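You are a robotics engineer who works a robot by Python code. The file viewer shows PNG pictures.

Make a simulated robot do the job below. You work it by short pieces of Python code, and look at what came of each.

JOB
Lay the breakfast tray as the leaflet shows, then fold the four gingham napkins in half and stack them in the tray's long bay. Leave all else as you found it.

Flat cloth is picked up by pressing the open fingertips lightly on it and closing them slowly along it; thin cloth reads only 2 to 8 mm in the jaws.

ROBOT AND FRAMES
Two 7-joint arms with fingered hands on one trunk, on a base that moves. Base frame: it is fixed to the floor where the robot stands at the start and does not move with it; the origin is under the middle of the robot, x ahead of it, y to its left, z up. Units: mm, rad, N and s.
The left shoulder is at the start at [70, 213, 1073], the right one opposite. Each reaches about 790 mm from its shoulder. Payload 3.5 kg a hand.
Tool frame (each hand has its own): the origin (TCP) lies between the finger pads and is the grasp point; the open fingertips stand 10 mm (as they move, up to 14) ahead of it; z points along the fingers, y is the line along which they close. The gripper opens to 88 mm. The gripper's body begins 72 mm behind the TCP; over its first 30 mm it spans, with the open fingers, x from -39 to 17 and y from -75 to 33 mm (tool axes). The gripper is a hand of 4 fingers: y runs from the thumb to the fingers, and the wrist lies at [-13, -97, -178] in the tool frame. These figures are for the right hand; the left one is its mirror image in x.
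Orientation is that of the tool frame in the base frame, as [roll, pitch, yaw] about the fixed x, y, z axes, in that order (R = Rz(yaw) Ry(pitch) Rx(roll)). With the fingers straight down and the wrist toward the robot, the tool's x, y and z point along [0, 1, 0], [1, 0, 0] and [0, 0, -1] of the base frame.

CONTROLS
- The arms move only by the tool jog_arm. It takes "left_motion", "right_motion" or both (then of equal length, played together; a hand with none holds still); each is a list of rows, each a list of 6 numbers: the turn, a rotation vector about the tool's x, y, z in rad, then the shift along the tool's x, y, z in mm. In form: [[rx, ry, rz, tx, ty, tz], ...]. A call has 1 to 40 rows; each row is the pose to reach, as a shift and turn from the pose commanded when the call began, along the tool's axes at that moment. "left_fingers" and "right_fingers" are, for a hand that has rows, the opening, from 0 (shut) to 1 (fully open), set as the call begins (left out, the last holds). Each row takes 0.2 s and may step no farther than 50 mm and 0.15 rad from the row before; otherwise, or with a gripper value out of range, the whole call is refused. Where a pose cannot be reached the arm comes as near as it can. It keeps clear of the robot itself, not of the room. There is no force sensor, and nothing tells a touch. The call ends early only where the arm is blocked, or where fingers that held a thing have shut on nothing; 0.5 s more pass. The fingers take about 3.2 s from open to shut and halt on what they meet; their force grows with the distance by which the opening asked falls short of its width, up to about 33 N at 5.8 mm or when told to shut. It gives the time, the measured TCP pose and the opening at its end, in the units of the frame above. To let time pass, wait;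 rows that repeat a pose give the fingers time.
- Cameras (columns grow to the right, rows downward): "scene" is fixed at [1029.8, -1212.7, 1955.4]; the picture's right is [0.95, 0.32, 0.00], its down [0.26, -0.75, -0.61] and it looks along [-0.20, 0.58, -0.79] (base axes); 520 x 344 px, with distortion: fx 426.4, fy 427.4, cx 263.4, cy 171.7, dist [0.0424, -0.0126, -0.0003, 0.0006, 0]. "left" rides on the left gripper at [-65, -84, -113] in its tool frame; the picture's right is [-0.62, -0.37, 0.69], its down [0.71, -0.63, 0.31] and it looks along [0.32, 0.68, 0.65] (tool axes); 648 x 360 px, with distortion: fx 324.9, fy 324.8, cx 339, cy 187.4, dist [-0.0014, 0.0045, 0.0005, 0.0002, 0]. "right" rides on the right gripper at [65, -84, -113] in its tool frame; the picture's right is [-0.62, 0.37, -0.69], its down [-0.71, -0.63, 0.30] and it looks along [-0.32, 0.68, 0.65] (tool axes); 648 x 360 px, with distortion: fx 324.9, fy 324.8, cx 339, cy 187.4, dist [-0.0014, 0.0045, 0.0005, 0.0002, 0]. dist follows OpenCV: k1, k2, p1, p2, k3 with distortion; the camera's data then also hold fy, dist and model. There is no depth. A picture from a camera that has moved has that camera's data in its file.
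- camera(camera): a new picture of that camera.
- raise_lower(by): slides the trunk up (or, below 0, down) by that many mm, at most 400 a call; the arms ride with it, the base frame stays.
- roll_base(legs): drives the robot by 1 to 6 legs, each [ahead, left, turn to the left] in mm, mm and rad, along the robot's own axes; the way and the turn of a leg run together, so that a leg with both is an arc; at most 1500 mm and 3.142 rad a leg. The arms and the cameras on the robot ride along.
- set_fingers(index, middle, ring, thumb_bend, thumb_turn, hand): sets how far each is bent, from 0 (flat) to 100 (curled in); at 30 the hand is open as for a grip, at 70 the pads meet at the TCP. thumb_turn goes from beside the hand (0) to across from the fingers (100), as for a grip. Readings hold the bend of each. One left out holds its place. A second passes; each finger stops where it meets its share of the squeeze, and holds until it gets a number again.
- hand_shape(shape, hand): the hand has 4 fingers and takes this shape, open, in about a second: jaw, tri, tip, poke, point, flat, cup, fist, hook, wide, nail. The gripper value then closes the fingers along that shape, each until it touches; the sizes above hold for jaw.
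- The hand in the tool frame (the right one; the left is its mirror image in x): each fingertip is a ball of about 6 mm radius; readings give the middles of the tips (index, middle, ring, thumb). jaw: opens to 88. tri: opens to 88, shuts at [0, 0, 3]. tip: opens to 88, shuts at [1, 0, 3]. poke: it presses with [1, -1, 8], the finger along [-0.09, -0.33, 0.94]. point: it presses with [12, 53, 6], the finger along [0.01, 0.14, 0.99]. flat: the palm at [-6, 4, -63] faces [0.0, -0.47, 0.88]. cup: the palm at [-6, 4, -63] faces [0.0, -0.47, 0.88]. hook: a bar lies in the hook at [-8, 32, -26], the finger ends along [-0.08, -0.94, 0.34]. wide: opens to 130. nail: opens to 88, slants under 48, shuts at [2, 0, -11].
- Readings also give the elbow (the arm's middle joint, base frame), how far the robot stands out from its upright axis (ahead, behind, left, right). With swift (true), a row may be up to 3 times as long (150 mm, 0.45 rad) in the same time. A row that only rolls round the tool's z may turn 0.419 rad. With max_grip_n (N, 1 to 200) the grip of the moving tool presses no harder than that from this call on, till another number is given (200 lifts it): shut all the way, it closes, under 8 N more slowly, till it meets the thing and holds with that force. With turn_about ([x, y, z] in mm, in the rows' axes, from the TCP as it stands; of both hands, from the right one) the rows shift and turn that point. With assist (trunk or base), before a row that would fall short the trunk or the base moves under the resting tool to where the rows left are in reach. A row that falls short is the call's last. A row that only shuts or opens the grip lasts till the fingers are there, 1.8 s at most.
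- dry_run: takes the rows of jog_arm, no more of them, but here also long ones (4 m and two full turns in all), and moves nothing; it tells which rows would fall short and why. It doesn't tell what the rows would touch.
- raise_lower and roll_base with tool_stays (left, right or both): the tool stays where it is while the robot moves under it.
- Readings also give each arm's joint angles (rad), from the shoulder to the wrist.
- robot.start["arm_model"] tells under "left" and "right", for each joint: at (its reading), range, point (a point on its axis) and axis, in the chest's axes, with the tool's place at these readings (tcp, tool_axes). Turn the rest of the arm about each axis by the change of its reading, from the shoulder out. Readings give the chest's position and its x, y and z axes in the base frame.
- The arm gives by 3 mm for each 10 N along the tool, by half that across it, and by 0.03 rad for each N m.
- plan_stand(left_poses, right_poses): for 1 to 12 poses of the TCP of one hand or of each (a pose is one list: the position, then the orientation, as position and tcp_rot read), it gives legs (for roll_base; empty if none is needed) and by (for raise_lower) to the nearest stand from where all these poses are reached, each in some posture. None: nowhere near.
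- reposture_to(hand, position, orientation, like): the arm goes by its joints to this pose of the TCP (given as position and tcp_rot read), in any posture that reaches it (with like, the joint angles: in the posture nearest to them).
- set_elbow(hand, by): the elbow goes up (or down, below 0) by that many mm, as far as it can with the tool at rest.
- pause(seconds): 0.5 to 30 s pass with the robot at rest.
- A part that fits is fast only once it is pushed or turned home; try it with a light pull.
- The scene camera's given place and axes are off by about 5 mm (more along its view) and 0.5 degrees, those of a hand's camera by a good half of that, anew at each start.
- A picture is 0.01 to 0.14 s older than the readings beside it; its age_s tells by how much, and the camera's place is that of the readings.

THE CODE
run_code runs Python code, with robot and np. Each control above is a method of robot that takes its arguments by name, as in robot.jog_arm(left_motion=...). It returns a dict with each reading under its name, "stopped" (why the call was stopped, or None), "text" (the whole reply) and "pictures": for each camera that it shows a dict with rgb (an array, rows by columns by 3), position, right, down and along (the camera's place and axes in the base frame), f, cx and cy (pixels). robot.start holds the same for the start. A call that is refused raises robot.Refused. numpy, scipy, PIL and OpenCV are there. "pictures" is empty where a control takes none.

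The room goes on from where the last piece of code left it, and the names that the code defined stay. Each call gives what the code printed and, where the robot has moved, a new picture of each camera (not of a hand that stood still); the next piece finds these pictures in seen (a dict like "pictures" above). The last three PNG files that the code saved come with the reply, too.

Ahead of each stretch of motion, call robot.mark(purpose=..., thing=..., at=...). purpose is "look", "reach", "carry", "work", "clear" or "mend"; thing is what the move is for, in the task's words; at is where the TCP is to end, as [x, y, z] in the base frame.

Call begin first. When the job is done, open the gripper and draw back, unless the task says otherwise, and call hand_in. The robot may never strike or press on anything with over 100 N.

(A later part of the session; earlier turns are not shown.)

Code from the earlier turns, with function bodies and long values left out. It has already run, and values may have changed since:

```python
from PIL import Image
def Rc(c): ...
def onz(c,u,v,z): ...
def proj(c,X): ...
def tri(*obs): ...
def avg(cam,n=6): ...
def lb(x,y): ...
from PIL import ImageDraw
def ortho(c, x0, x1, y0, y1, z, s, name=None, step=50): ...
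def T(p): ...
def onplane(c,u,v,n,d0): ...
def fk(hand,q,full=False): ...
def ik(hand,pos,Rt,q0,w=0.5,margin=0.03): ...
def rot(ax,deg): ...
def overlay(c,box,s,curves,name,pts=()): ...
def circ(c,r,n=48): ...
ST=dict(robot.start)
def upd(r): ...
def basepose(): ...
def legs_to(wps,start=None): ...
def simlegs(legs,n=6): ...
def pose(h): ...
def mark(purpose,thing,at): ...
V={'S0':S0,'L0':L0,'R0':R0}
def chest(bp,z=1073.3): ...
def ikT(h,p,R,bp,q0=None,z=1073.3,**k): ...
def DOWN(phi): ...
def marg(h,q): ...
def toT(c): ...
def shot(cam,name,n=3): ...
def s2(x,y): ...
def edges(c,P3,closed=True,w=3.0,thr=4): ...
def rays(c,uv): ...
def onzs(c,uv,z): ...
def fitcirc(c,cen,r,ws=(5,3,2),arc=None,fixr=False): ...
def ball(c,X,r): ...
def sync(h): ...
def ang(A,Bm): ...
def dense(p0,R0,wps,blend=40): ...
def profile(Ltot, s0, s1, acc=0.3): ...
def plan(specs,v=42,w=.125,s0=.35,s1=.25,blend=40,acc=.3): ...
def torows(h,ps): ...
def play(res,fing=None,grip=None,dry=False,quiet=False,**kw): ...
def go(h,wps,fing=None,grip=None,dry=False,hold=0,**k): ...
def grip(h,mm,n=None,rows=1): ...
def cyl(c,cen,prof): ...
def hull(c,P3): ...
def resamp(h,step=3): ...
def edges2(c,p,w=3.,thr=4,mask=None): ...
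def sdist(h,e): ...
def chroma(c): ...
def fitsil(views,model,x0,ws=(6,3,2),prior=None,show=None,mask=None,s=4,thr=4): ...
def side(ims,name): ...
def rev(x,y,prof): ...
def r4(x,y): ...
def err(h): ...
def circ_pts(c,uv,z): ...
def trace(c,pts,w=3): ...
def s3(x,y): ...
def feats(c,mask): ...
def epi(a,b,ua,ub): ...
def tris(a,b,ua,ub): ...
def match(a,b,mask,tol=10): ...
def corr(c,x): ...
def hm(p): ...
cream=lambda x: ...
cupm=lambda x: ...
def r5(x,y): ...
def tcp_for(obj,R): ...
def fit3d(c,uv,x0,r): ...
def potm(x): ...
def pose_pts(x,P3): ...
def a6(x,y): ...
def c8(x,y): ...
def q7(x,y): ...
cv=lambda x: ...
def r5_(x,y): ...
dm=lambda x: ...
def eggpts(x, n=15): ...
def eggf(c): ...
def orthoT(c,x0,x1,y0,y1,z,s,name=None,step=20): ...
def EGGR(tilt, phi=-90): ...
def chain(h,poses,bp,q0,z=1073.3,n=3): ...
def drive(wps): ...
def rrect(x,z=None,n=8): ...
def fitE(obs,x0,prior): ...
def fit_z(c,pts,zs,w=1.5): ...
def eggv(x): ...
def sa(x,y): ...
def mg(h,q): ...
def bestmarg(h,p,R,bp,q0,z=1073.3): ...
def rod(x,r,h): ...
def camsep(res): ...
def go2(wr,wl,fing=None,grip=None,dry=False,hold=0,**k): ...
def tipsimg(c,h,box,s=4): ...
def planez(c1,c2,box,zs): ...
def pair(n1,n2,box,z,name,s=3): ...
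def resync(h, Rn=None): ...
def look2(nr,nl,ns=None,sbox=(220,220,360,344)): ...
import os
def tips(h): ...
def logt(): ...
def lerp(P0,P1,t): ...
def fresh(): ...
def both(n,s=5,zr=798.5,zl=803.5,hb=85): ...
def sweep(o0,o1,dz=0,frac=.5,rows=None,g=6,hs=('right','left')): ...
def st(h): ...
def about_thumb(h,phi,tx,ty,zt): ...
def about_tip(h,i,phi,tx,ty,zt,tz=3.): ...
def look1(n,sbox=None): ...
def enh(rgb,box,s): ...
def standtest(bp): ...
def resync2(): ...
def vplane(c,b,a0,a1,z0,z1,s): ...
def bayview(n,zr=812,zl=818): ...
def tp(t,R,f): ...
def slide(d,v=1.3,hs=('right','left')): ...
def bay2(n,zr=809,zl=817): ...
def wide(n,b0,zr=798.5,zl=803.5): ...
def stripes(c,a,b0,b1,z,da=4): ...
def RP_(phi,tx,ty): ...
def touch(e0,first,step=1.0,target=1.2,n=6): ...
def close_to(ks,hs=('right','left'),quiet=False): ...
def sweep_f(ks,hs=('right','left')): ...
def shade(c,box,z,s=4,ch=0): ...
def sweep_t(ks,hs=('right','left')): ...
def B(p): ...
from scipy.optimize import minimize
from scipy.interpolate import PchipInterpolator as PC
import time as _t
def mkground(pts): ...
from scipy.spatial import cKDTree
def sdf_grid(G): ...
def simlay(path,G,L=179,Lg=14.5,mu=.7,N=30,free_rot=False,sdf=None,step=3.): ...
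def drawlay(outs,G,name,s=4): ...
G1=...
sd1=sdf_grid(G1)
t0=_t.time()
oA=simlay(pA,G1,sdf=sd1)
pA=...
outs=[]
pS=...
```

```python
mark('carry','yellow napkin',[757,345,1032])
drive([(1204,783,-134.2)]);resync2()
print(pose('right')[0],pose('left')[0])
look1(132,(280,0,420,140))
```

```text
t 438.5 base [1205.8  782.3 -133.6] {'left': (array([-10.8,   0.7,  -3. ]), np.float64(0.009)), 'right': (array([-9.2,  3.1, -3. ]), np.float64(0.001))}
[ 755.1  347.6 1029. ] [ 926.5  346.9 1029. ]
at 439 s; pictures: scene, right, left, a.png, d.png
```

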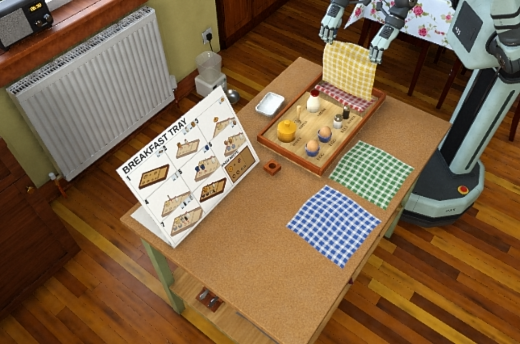

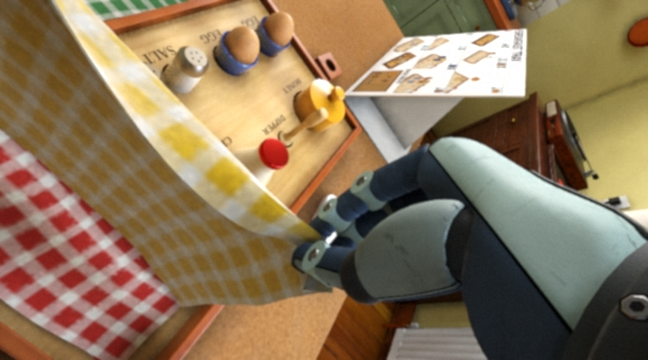

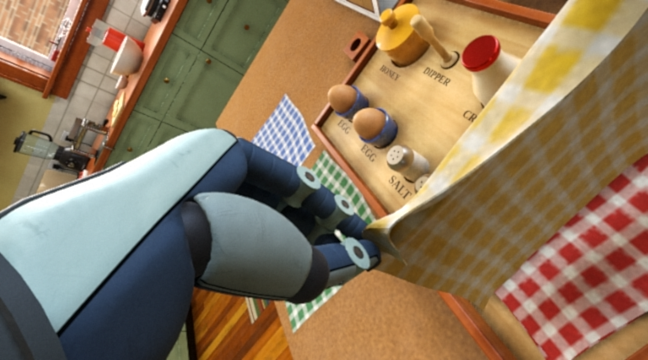

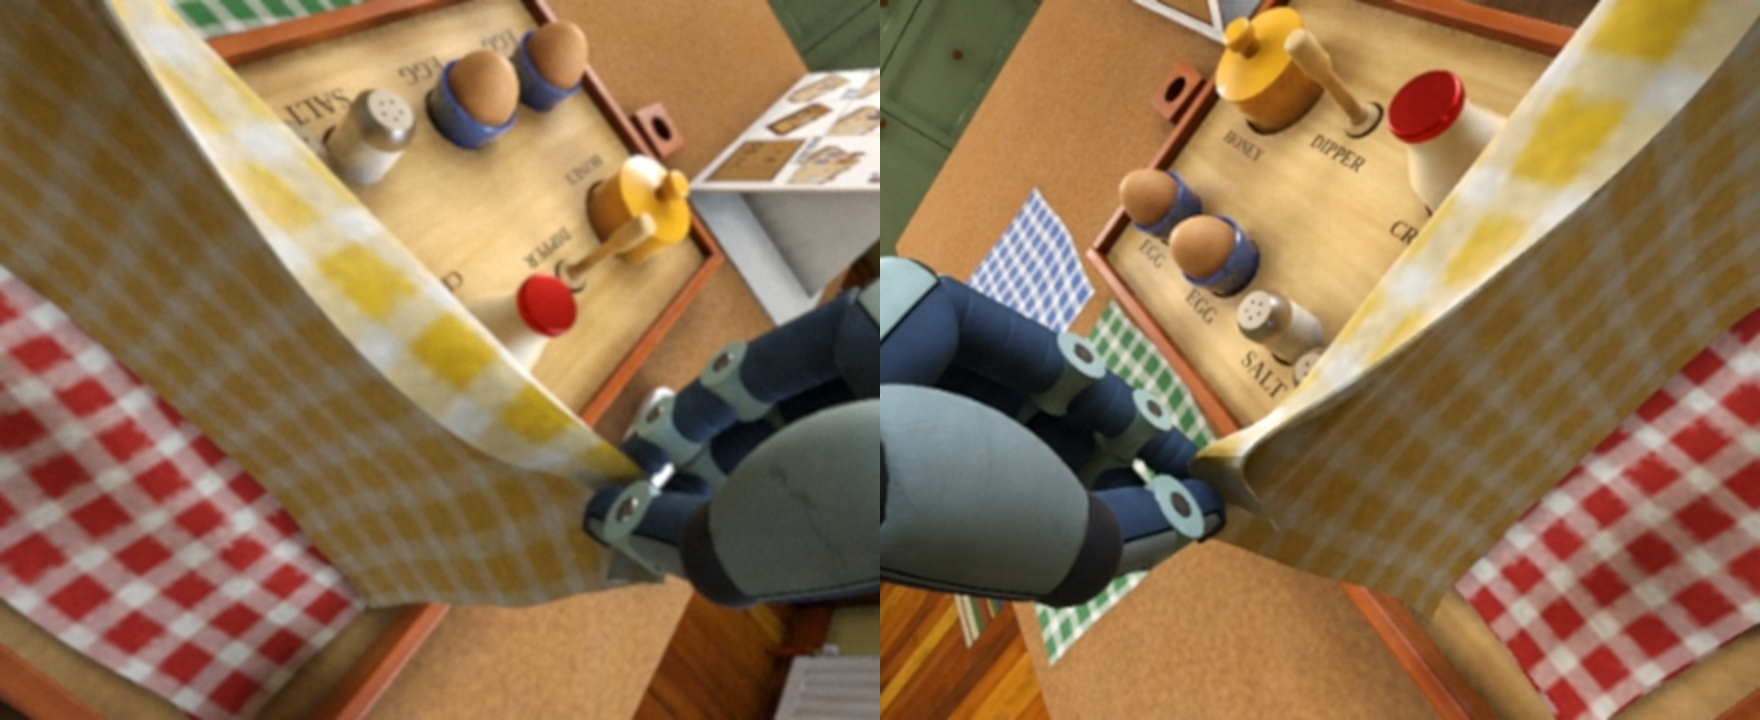

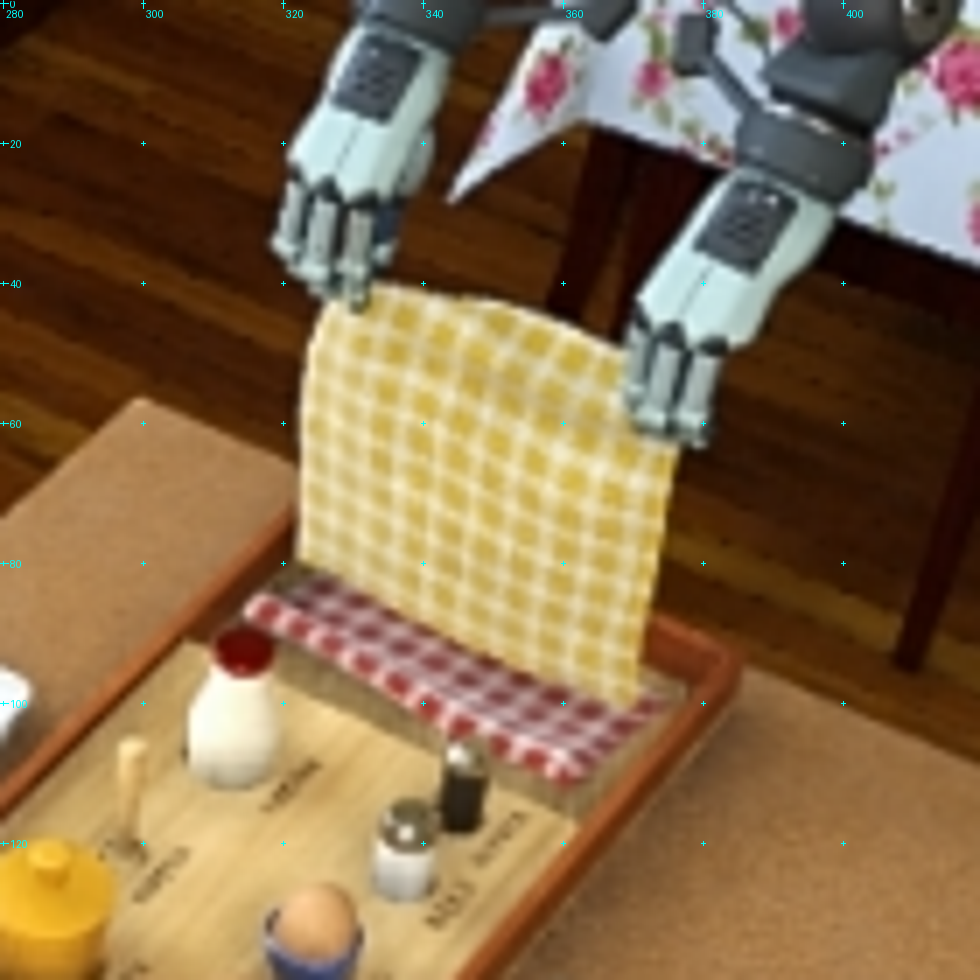

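```python
S=V['S132'];cr=V['R132'];cl=V['L132']
print('yel R',tri((S,322.2,79.0),(cr,181,303)))
print('yel L',tri((S,370.5,100.5),(cl,486,309)))
print('red L fold',tri((S,362.5,110.7),(cl,495.5,291.5)))
print('red L free',tri((S,374.3,100.5),(cl,545.5,357.5)))
for h in('right','left'):
    print(h,tips(h)[0],proj(S,tips(h)[:1]))
print(onz(S,314.6,86.7,820),onz(S,362.5,110.7,820))
orthoT(cr,710,980,260,450,812,3,'t1.png',20);orthoT(cl,710,980,260,450,815,3,'t2.png',20);orthoT(S,710,980,260,450,820,3,'t3.png',20);side([Image.open('t1.png'),Image.open('t2.png'),Image.open('t3.png')],'b.png');[os.remove('t%d.png'%i) for i in (1,2,3)]
```

```text
yel R (array([746.9, 356. , 846.7]), [0.5600264746999772, 0.5600264746999958])
yel L (array([954.5, 355.3, 846.9]), [4.770371041410264, 4.770371041410251])
red L fold (array([944.5, 336.2, 803.3]), [1.0907337010321962, 1.0907337010323364])
red L free (array([953.5, 401.5, 811.7]), [5.567742922393425, 5.567742922393276])
right [ 762.2  341.8 1026.4] [[329.3  43. ]]
left [ 921.   342.6 1025.8] [[369.1  59.6]]
[733.1 327.5 820. ] [951.2 319.6 820. ]
at 439 s; pictures: b.png
```

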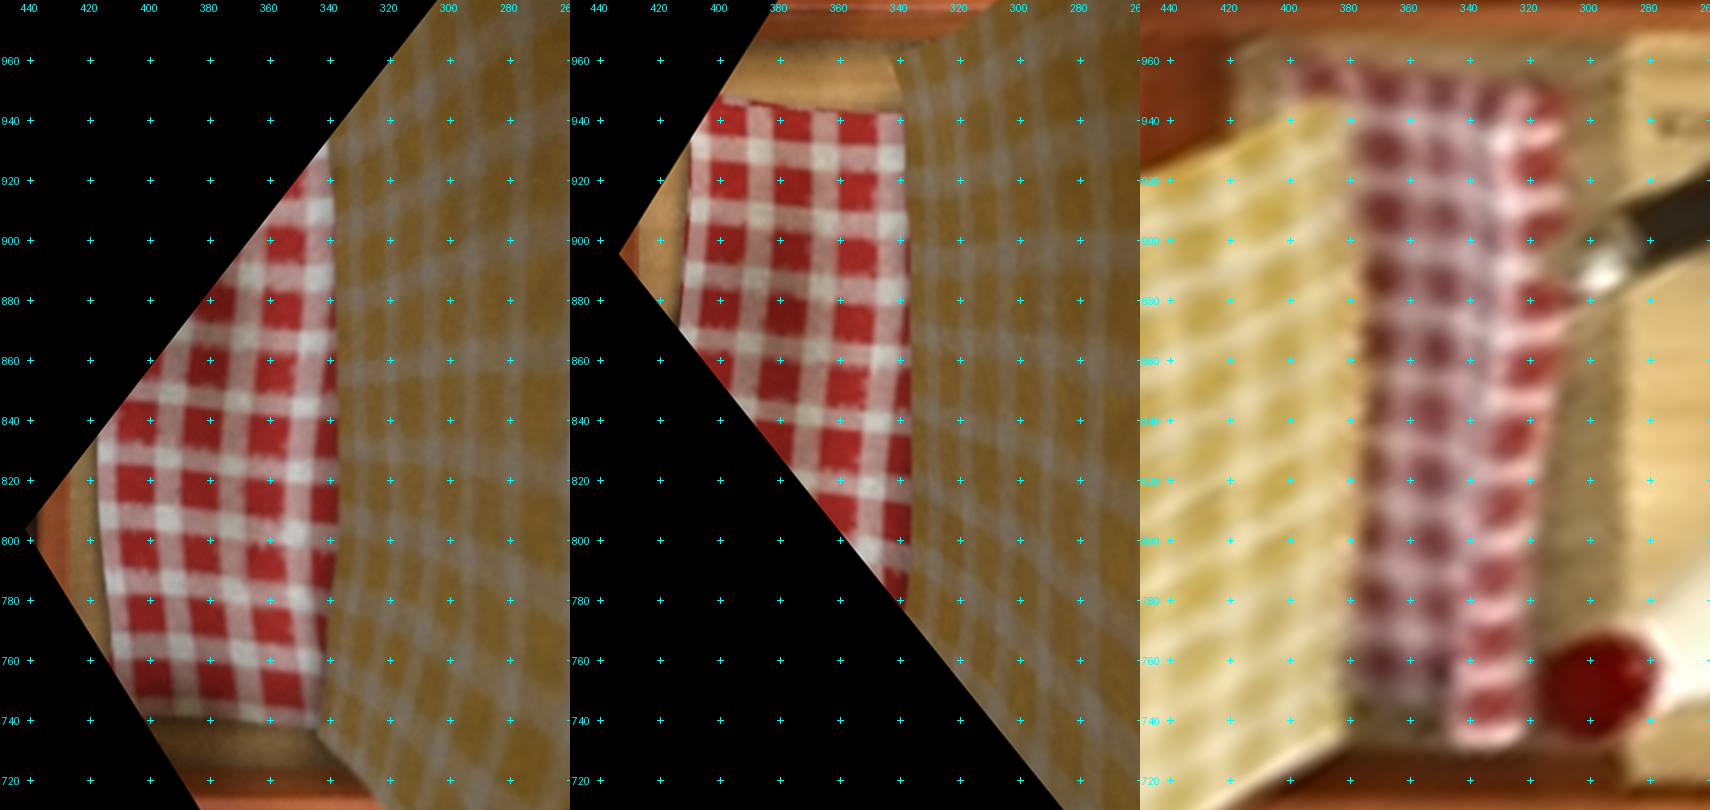

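```python
def lay(pts,ar=753.5,al=925,phir=-87,phil=-94,dbr=0,dbl=0,dzr=0,dzl=0,**k):
    wr=[(np.array([ar,b+dbr,z+dzr]),RP_(phir,t,0)) for b,z,t in pts];wl=[(np.array([al,b+dbl,z+dzl]),RP_(phil,t,0)) for b,z,t in pts]
    return go2(wr,wl,**k)
mark('work','yellow napkin',[753,366,978])
lay([(316,1024,0),(322,1010,0),(339,999,0),(366,978,0)],v=9,blend=10,dbr=2,dbl=-2)
look1(133,(280,10,420,140))
```

```text
right t=441.9 at [754.2 368.2 977. ] err [ 0.7  0.2 -1. ] rot err mrad [-0.2 -3.   2.1] open 0.0
left t=441.9 at [925.3 364.9 977.1] err [ 0.3  0.9 -0.9] rot err mrad [ 7.2 -5.5 -1.7] open 0.0
at 442 s; pictures: scene, right, left, a.png, d.png
```

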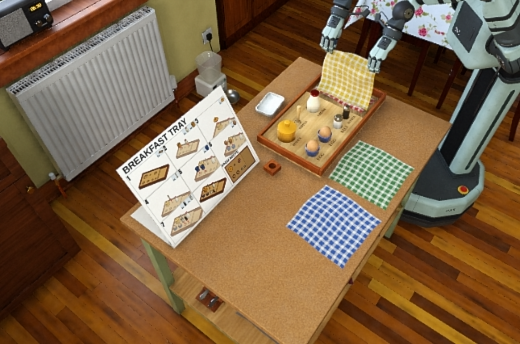

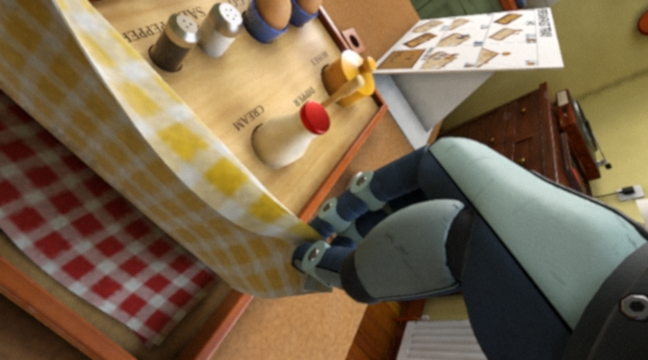

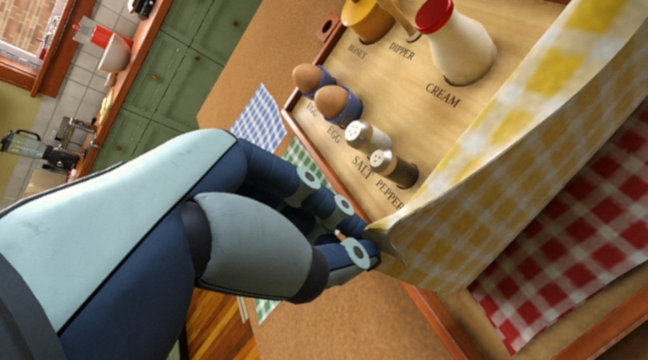

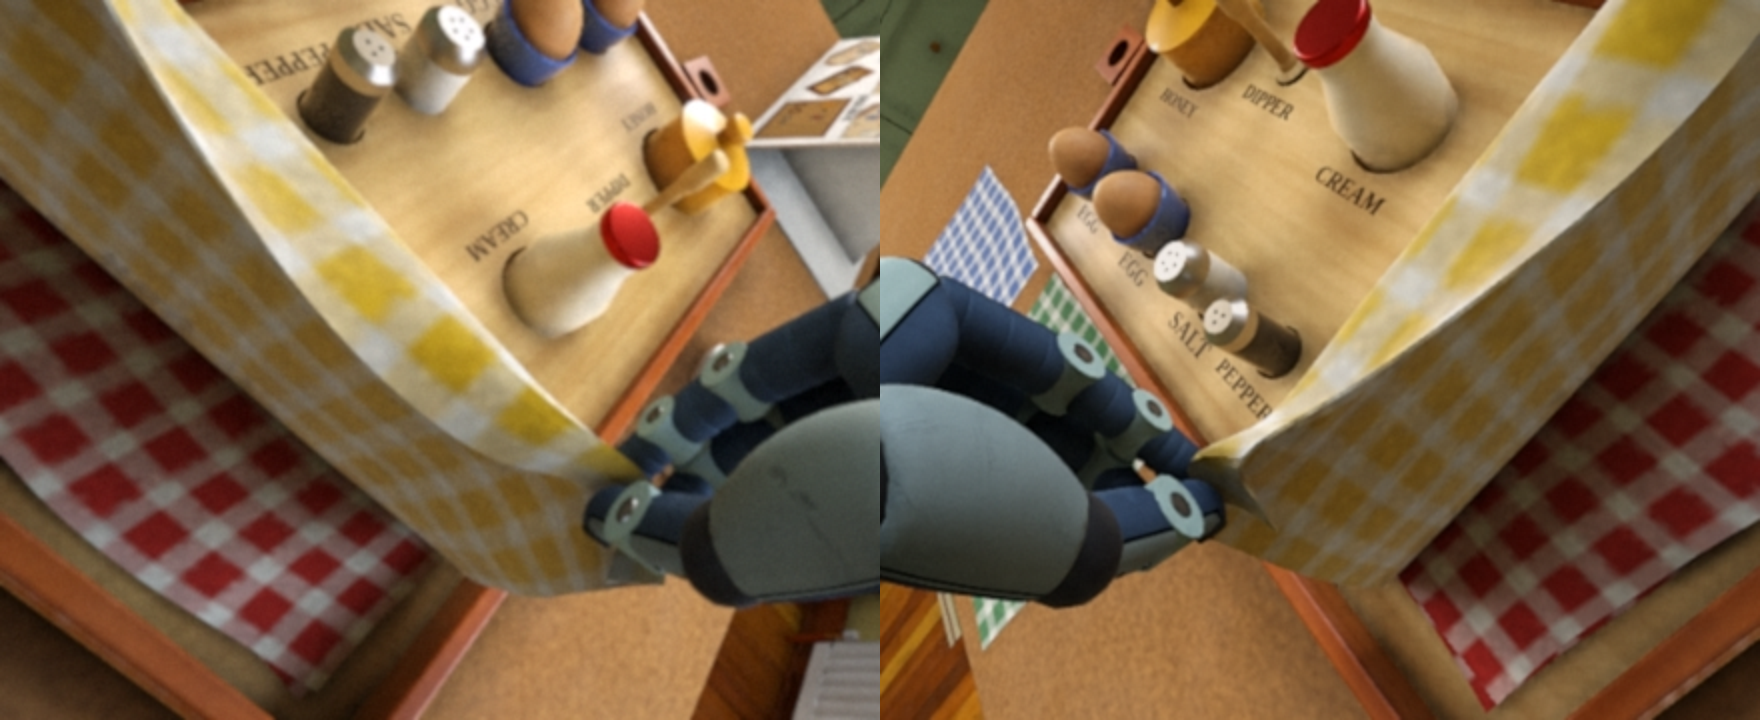

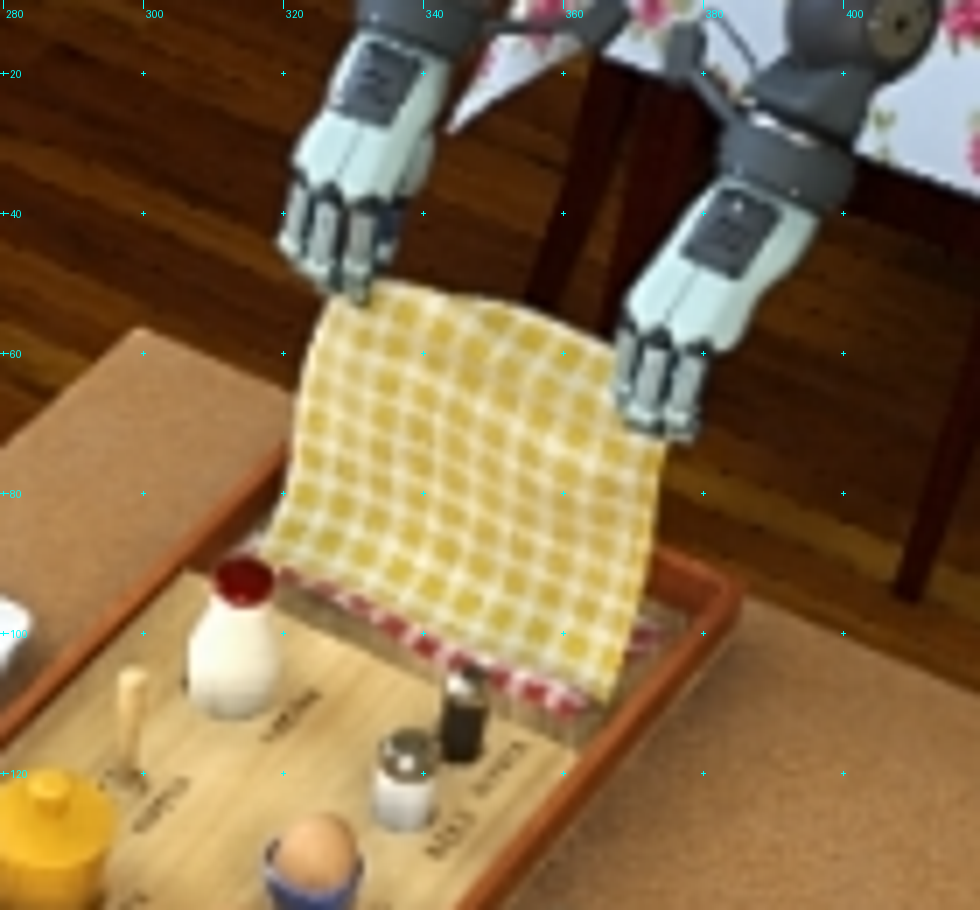

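```python
S=shot('scene','S133',6)
orthoT(S,710,990,260,450,826,4,'t3.png',20);orthoT(V['R133'],710,990,260,450,812,4,'t1.png',20);orthoT(V['L133'],710,990,260,450,815,4,'t2.png',20)
side([Image.open('t3.png'),Image.open('t1.png'),Image.open('t2.png')],'b.png');[os.remove('t%d.png'%i) for i in (1,2,3)]
```

```text
at 442 s; pictures: none, as the robot has not moved
```

```python
print(os.getcwd(),os.listdir('.')[:20]);I=Image.open('b.png');print(I.size);I.resize((I.width*4//5,I.height*4//5)).save('c.png')
```

```text
/workdir/runs/start0 ['now.json', '.link', 'leaf.png', '.new', 'a.png', 'cB.png', 'bB.png', '.mark', 'c.png', 'tab.png', '.shown', 'd.png', 'bA.png', 'a0.png', 'e.png', 'aA.png', 'aB.png', 'printed.txt', 'pics', 'cA.png']
(2280, 1120)
at 442 s; pictures: c.png
```

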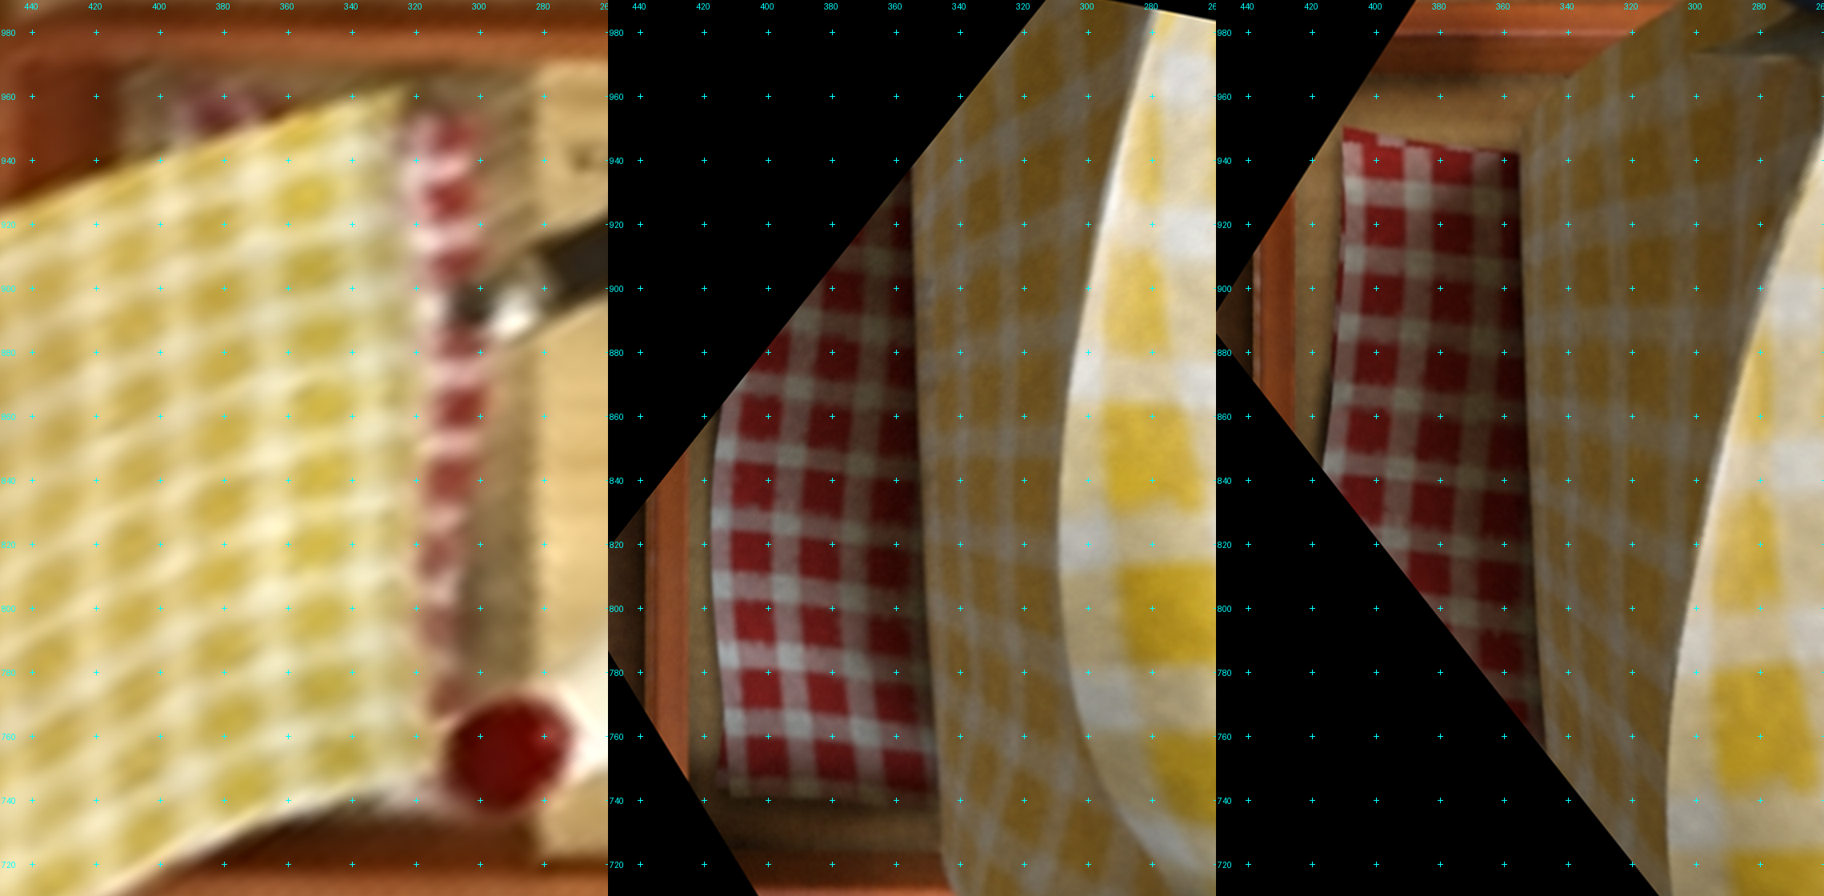

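```python
base=[(318,1020,0),(326,1005,0),(343,995,0),(369,974,0)]
outs=[]
for Lg in (14.5,18):
    p1=base+[(395,943,0),(416,911,0),(419,893,0),(405,885,5),(386,873,12),(371,855,18),(363,838,20),(360,828,20)]
    o=simlay(p1,G1,sdf=sd1,Lg=Lg);outs.append(o[3:])
    print(Lg,[X[-1].round(0).tolist() for X in o][3::4],'apex',[round(X[:,0].max()) for X in o][5:])
    for X in o[-4:]:
        i=np.argmax(X[:,0]);print('   arclength bottom edge->apex',round((len(X)-1-i)*179/30))
drawlay(outs,G1,'a.png')
```

```text
14.5 [[314.0, 819.0], [314.0, 821.0], [314.0, 821.0]] apex [416, 419, 419, 419, 420, 416, 416]
   arclength bottom edge->apex 113
   arclength bottom edge->apex 113
   arclength bottom edge->apex 107
   arclength bottom edge->apex 107
18 [[313.0, 819.0], [312.0, 821.0], [312.0, 821.0]] apex [416, 419, 418, 419, 419, 418, 418]
   arclength bottom edge->apex 119
   arclength bottom edge->apex 119
   arclength bottom edge->apex 113
   arclength bottom edge->apex 113
at 442 s; pictures: a.png
```

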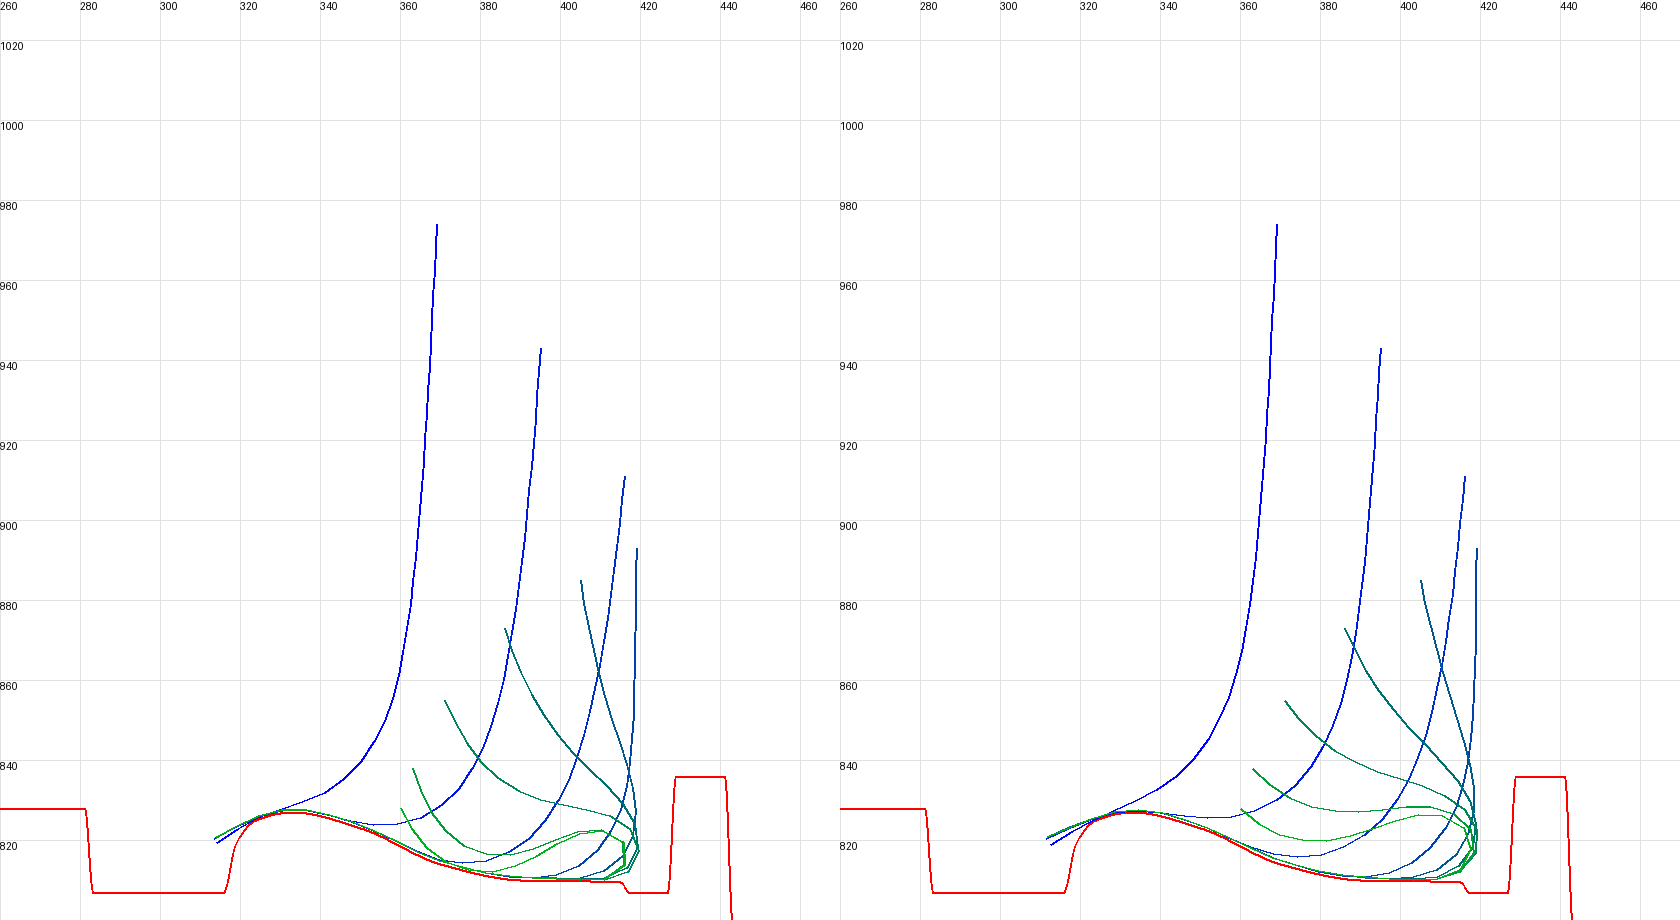

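```python
mark('work','yellow napkin',[761,373,861])
pts=[(395,947,0),(415,916,0),(418,898,0),(405,889,4),(388,878,11),(373,861,17)]
n=len(pts)
wr=[(np.array([753.5+7.5*(i+1)/n,b,z]),RP_(-87,t,0)) for i,(b,z,t) in enumerate(pts)]
wl=[(np.array([925+7.5*(i+1)/n,b+(0 if i<3 else 2*(i-2)),z-(2 if i<3 else 0)]),RP_(-94,t,0)) for i,(b,z,t) in enumerate(pts)]
go2(wr,wl,v=9,blend=10,dry=True)
go2(wr,wl,v=9,blend=10)
look1(134,(290,30,410,130))
```

```text
20 rows: every row is in reach
left fingertips at the last pose, as now bent (base frame): [[999.0, 80.0, 856.0], [1012.0, 77.0, 860.0], [1024.0, 72.0, 864.0], [1005.0, 90.0, 860.0]]
right fingertips at the last pose, as now bent (base frame): [[844.0, 121.0, 856.0], [831.0, 126.0, 859.0], [816.0, 131.0, 864.0], [844.0, 133.0, 859.0]]
right t=446.5 at [762.6 372.4 860.3] err [ 1.6 -0.6 -0.7] rot err mrad [ 0.  -3.   2.1] open 0.0
left t=446.5 at [933.5 379.9 860. ] err [ 1.   0.9 -1. ] rot err mrad [ 6.5 -5.5 -3.7] open 0.0
at 447 s; pictures: scene, right, left, a.png, d.png
```

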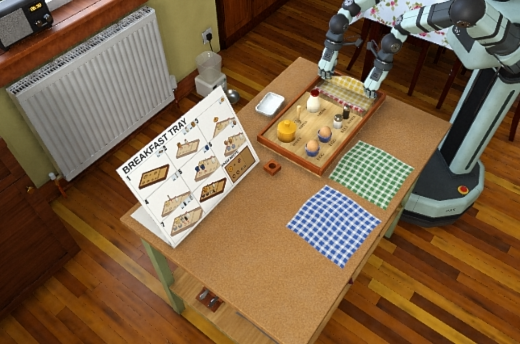

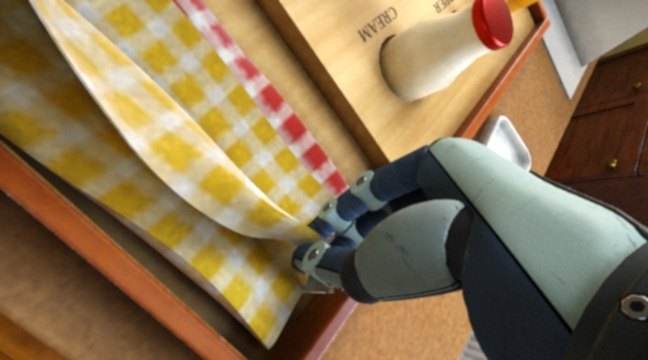

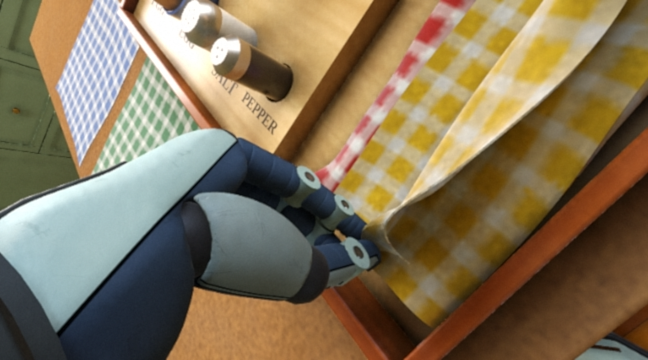

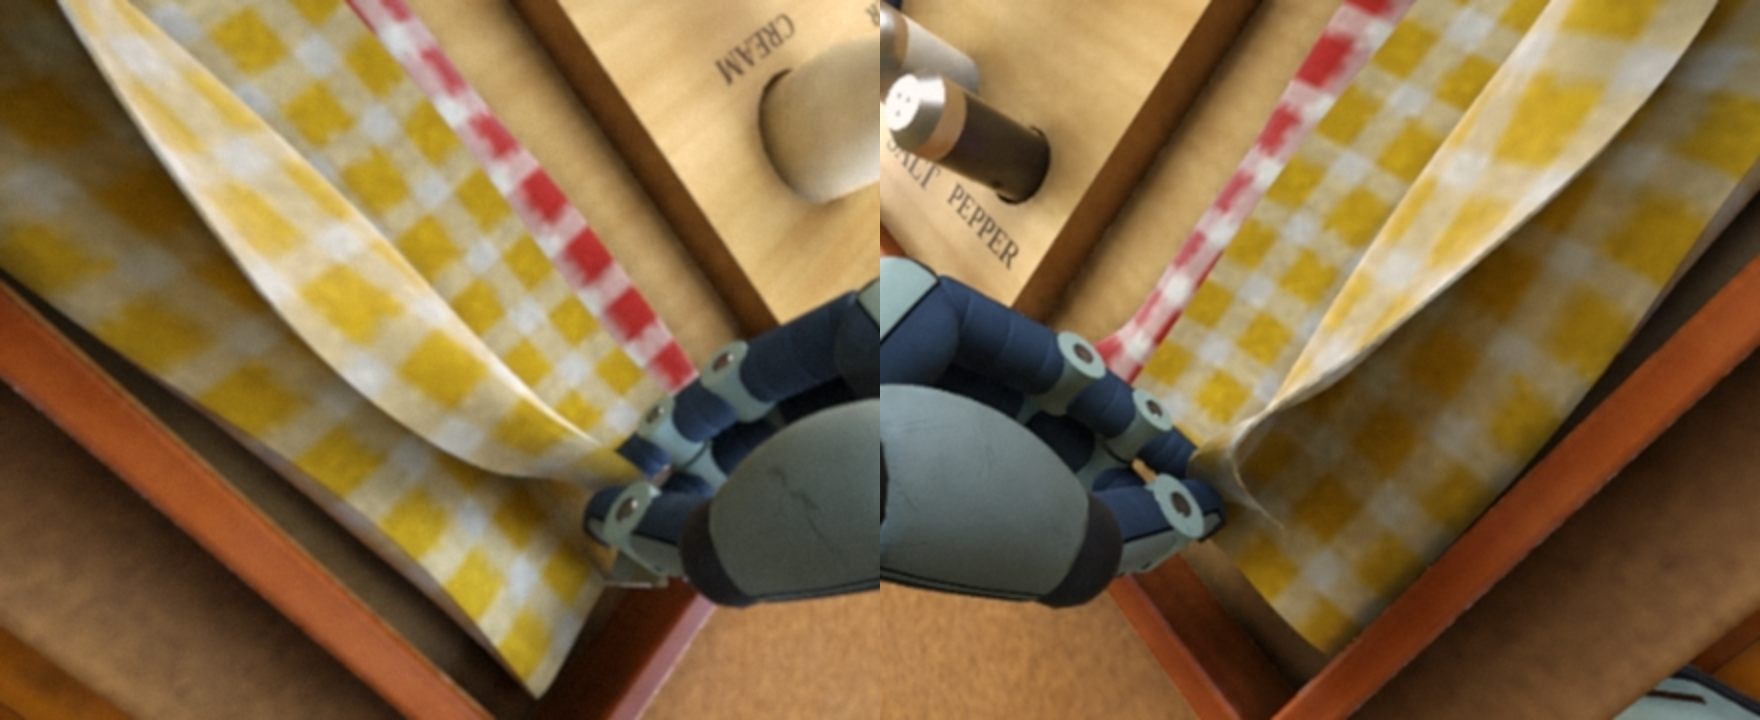

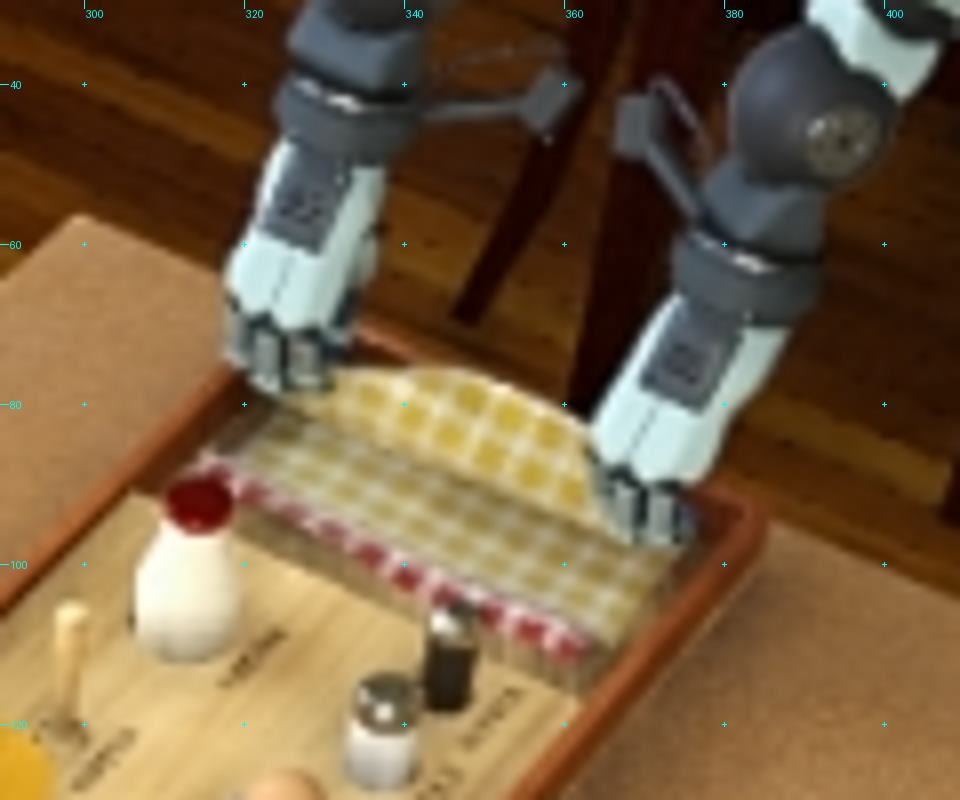

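```python
bay2(135,820,826)
```

```text
at 447 s; pictures: b.png
```

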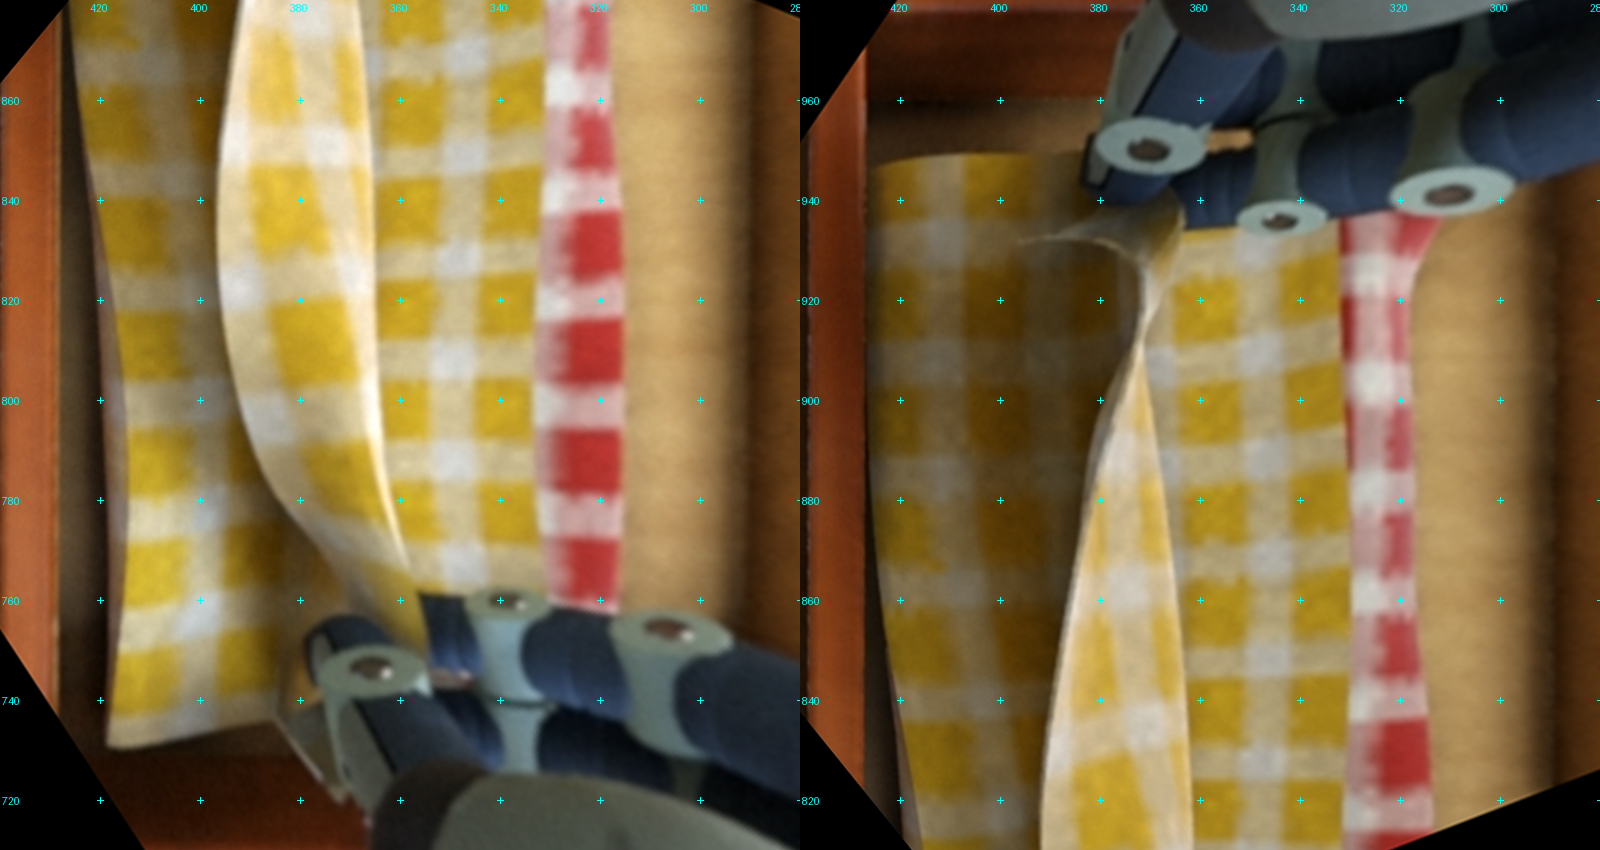

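```python
G1=mkground([(225,828),(281,828),(283,807),(313,807),(316,815),(321,820),(331,822),(348,819),(368,812),(388,810),(415,809.5),(417,807),(427,807),(429,836),(441,836),(443,798),(505,798)]);sd1=sdf_grid(G1)
pre=[(331,1015,0),(332,1001,0),(349,990,0),(374,968,0),(397,943,0),(415,912,0),(418,894,0),(405,885,4),(388,874,11),(372,857,17)]
outs=[]
for end in ([(376,840,20),(372,823,20)],[(386,845,20),(380,830,20),(371,822,20)]):
  for Lg in (16,):
    o=simlay(pre+end,G1,sdf=sd1,Lg=Lg,N=36);outs.append(o[9:])
    print(Lg,o[-1][-1].round(0),'apex',[round(X[:,0].max()) for X in o][9:])
    for X in o[9:]:
        s_=np.arange(len(X))[::-1]*179/36;dx=np.diff(X[:,0]);i=np.where((dx[:-1]>0)&(dx[1:]<=0))[0][-1]
        print('   arclength bottom edge->apex',round(s_[i]-179/36*(.5+dx[i]/(dx[i]-dx[i+1]))))
drawlay(outs,G1,'a.png')
```

```text
16 [314. 819.] apex [421, 427, 426]
   arclength bottom edge->apex 114
   arclength bottom edge->apex 119
   arclength bottom edge->apex 118
16 [314. 819.] apex [421, 428, 428, 425]
   arclength bottom edge->apex 114
   arclength bottom edge->apex 121
   arclength bottom edge->apex 120
   arclength bottom edge->apex 117
at 447 s; pictures: a.png
```

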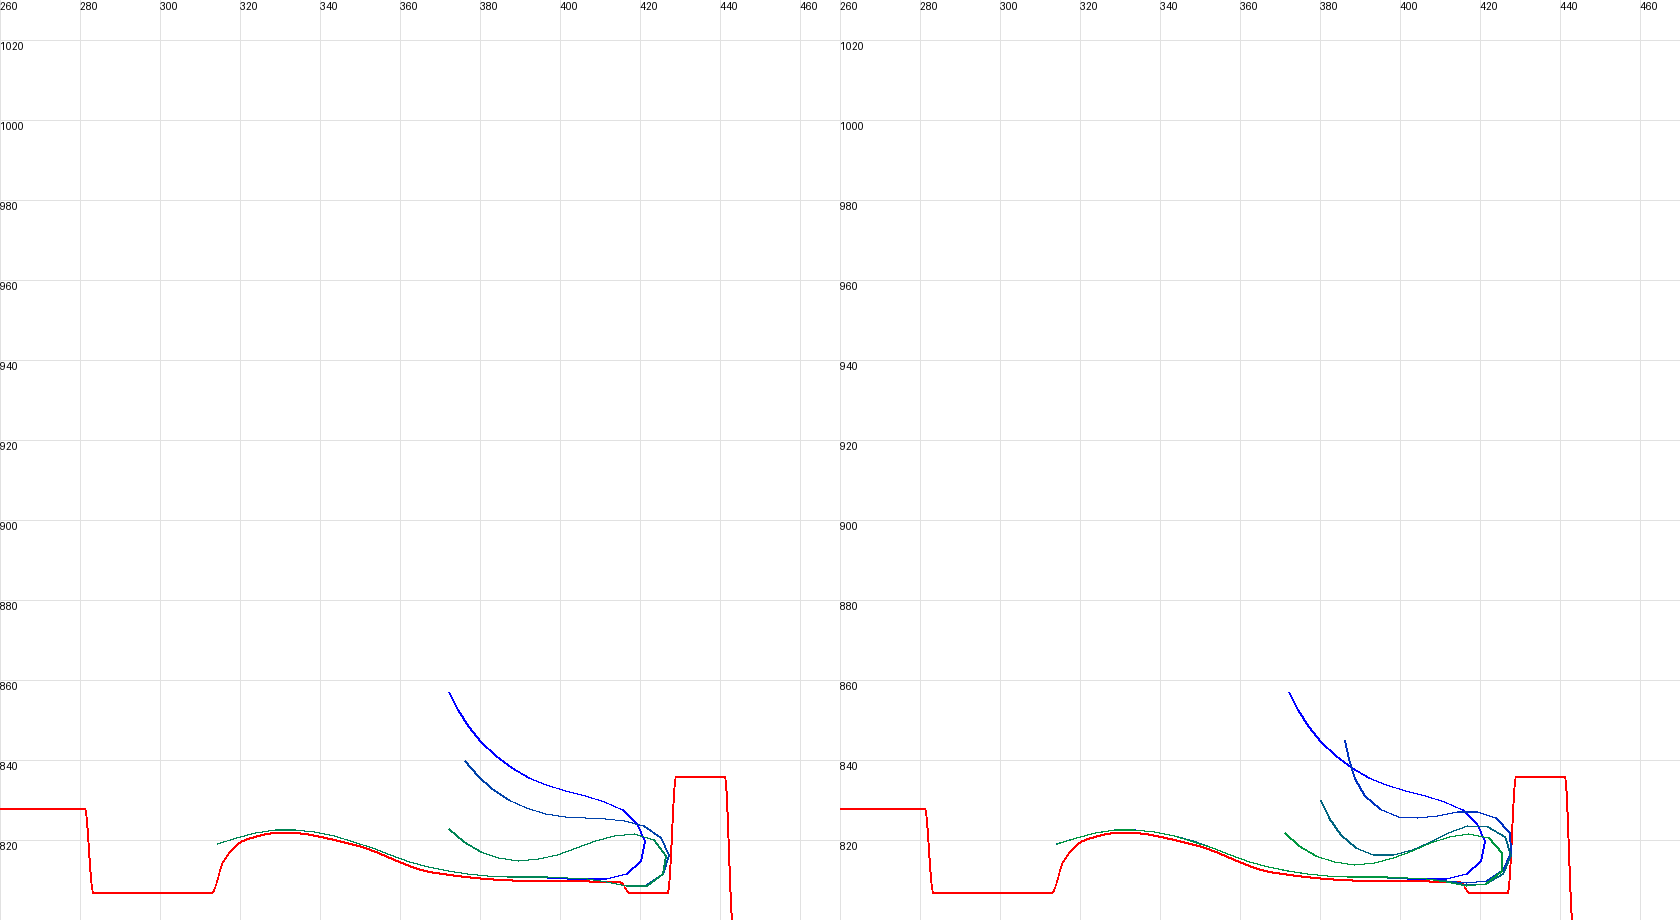

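```python
outs=[]
pre=[(335,1015,0),(336,1001,0),(351,991,0),(374,972,0),(397,945,0),(415,912,0),(418,894,0),(405,885,4),(388,874,11),(372,857,17)]
for end in ([(374,840,20),(369,823,20)],[(392,850,20),(384,834,20),(369,823,20)]):
  for Lg in (13,):
    o=simlay(pre+end,G1,sdf=sd1,Lg=Lg,N=36,mu=1.3);outs.append(o[5:])
    print(Lg,o[-1][-1].round(0),'apex',[round(X[:,0].max()) for X in o][9:])
    for X in o[9:]:
        s_=np.arange(len(X))[::-1]*179/36;dx=np.diff(X[:,0]);i=np.where((dx[:-1]>0)&(dx[1:]<=0))[0][-1]
        print('   arclength bottom edge->apex',round(s_[i]-179/36*(.5+dx[i]/(dx[i]-dx[i+1]))))
drawlay(outs,G1,'a.png')
```

```text
13 [337. 822.] apex [427, 427, 427]
   arclength bottom edge->apex 95
   arclength bottom edge->apex 95
   arclength bottom edge->apex 95
13 [336. 822.] apex [427, 427, 427, 427]
   arclength bottom edge->apex 95
   arclength bottom edge->apex 95
   arclength bottom edge->apex 95
   arclength bottom edge->apex 95
at 447 s; pictures: a.png
```

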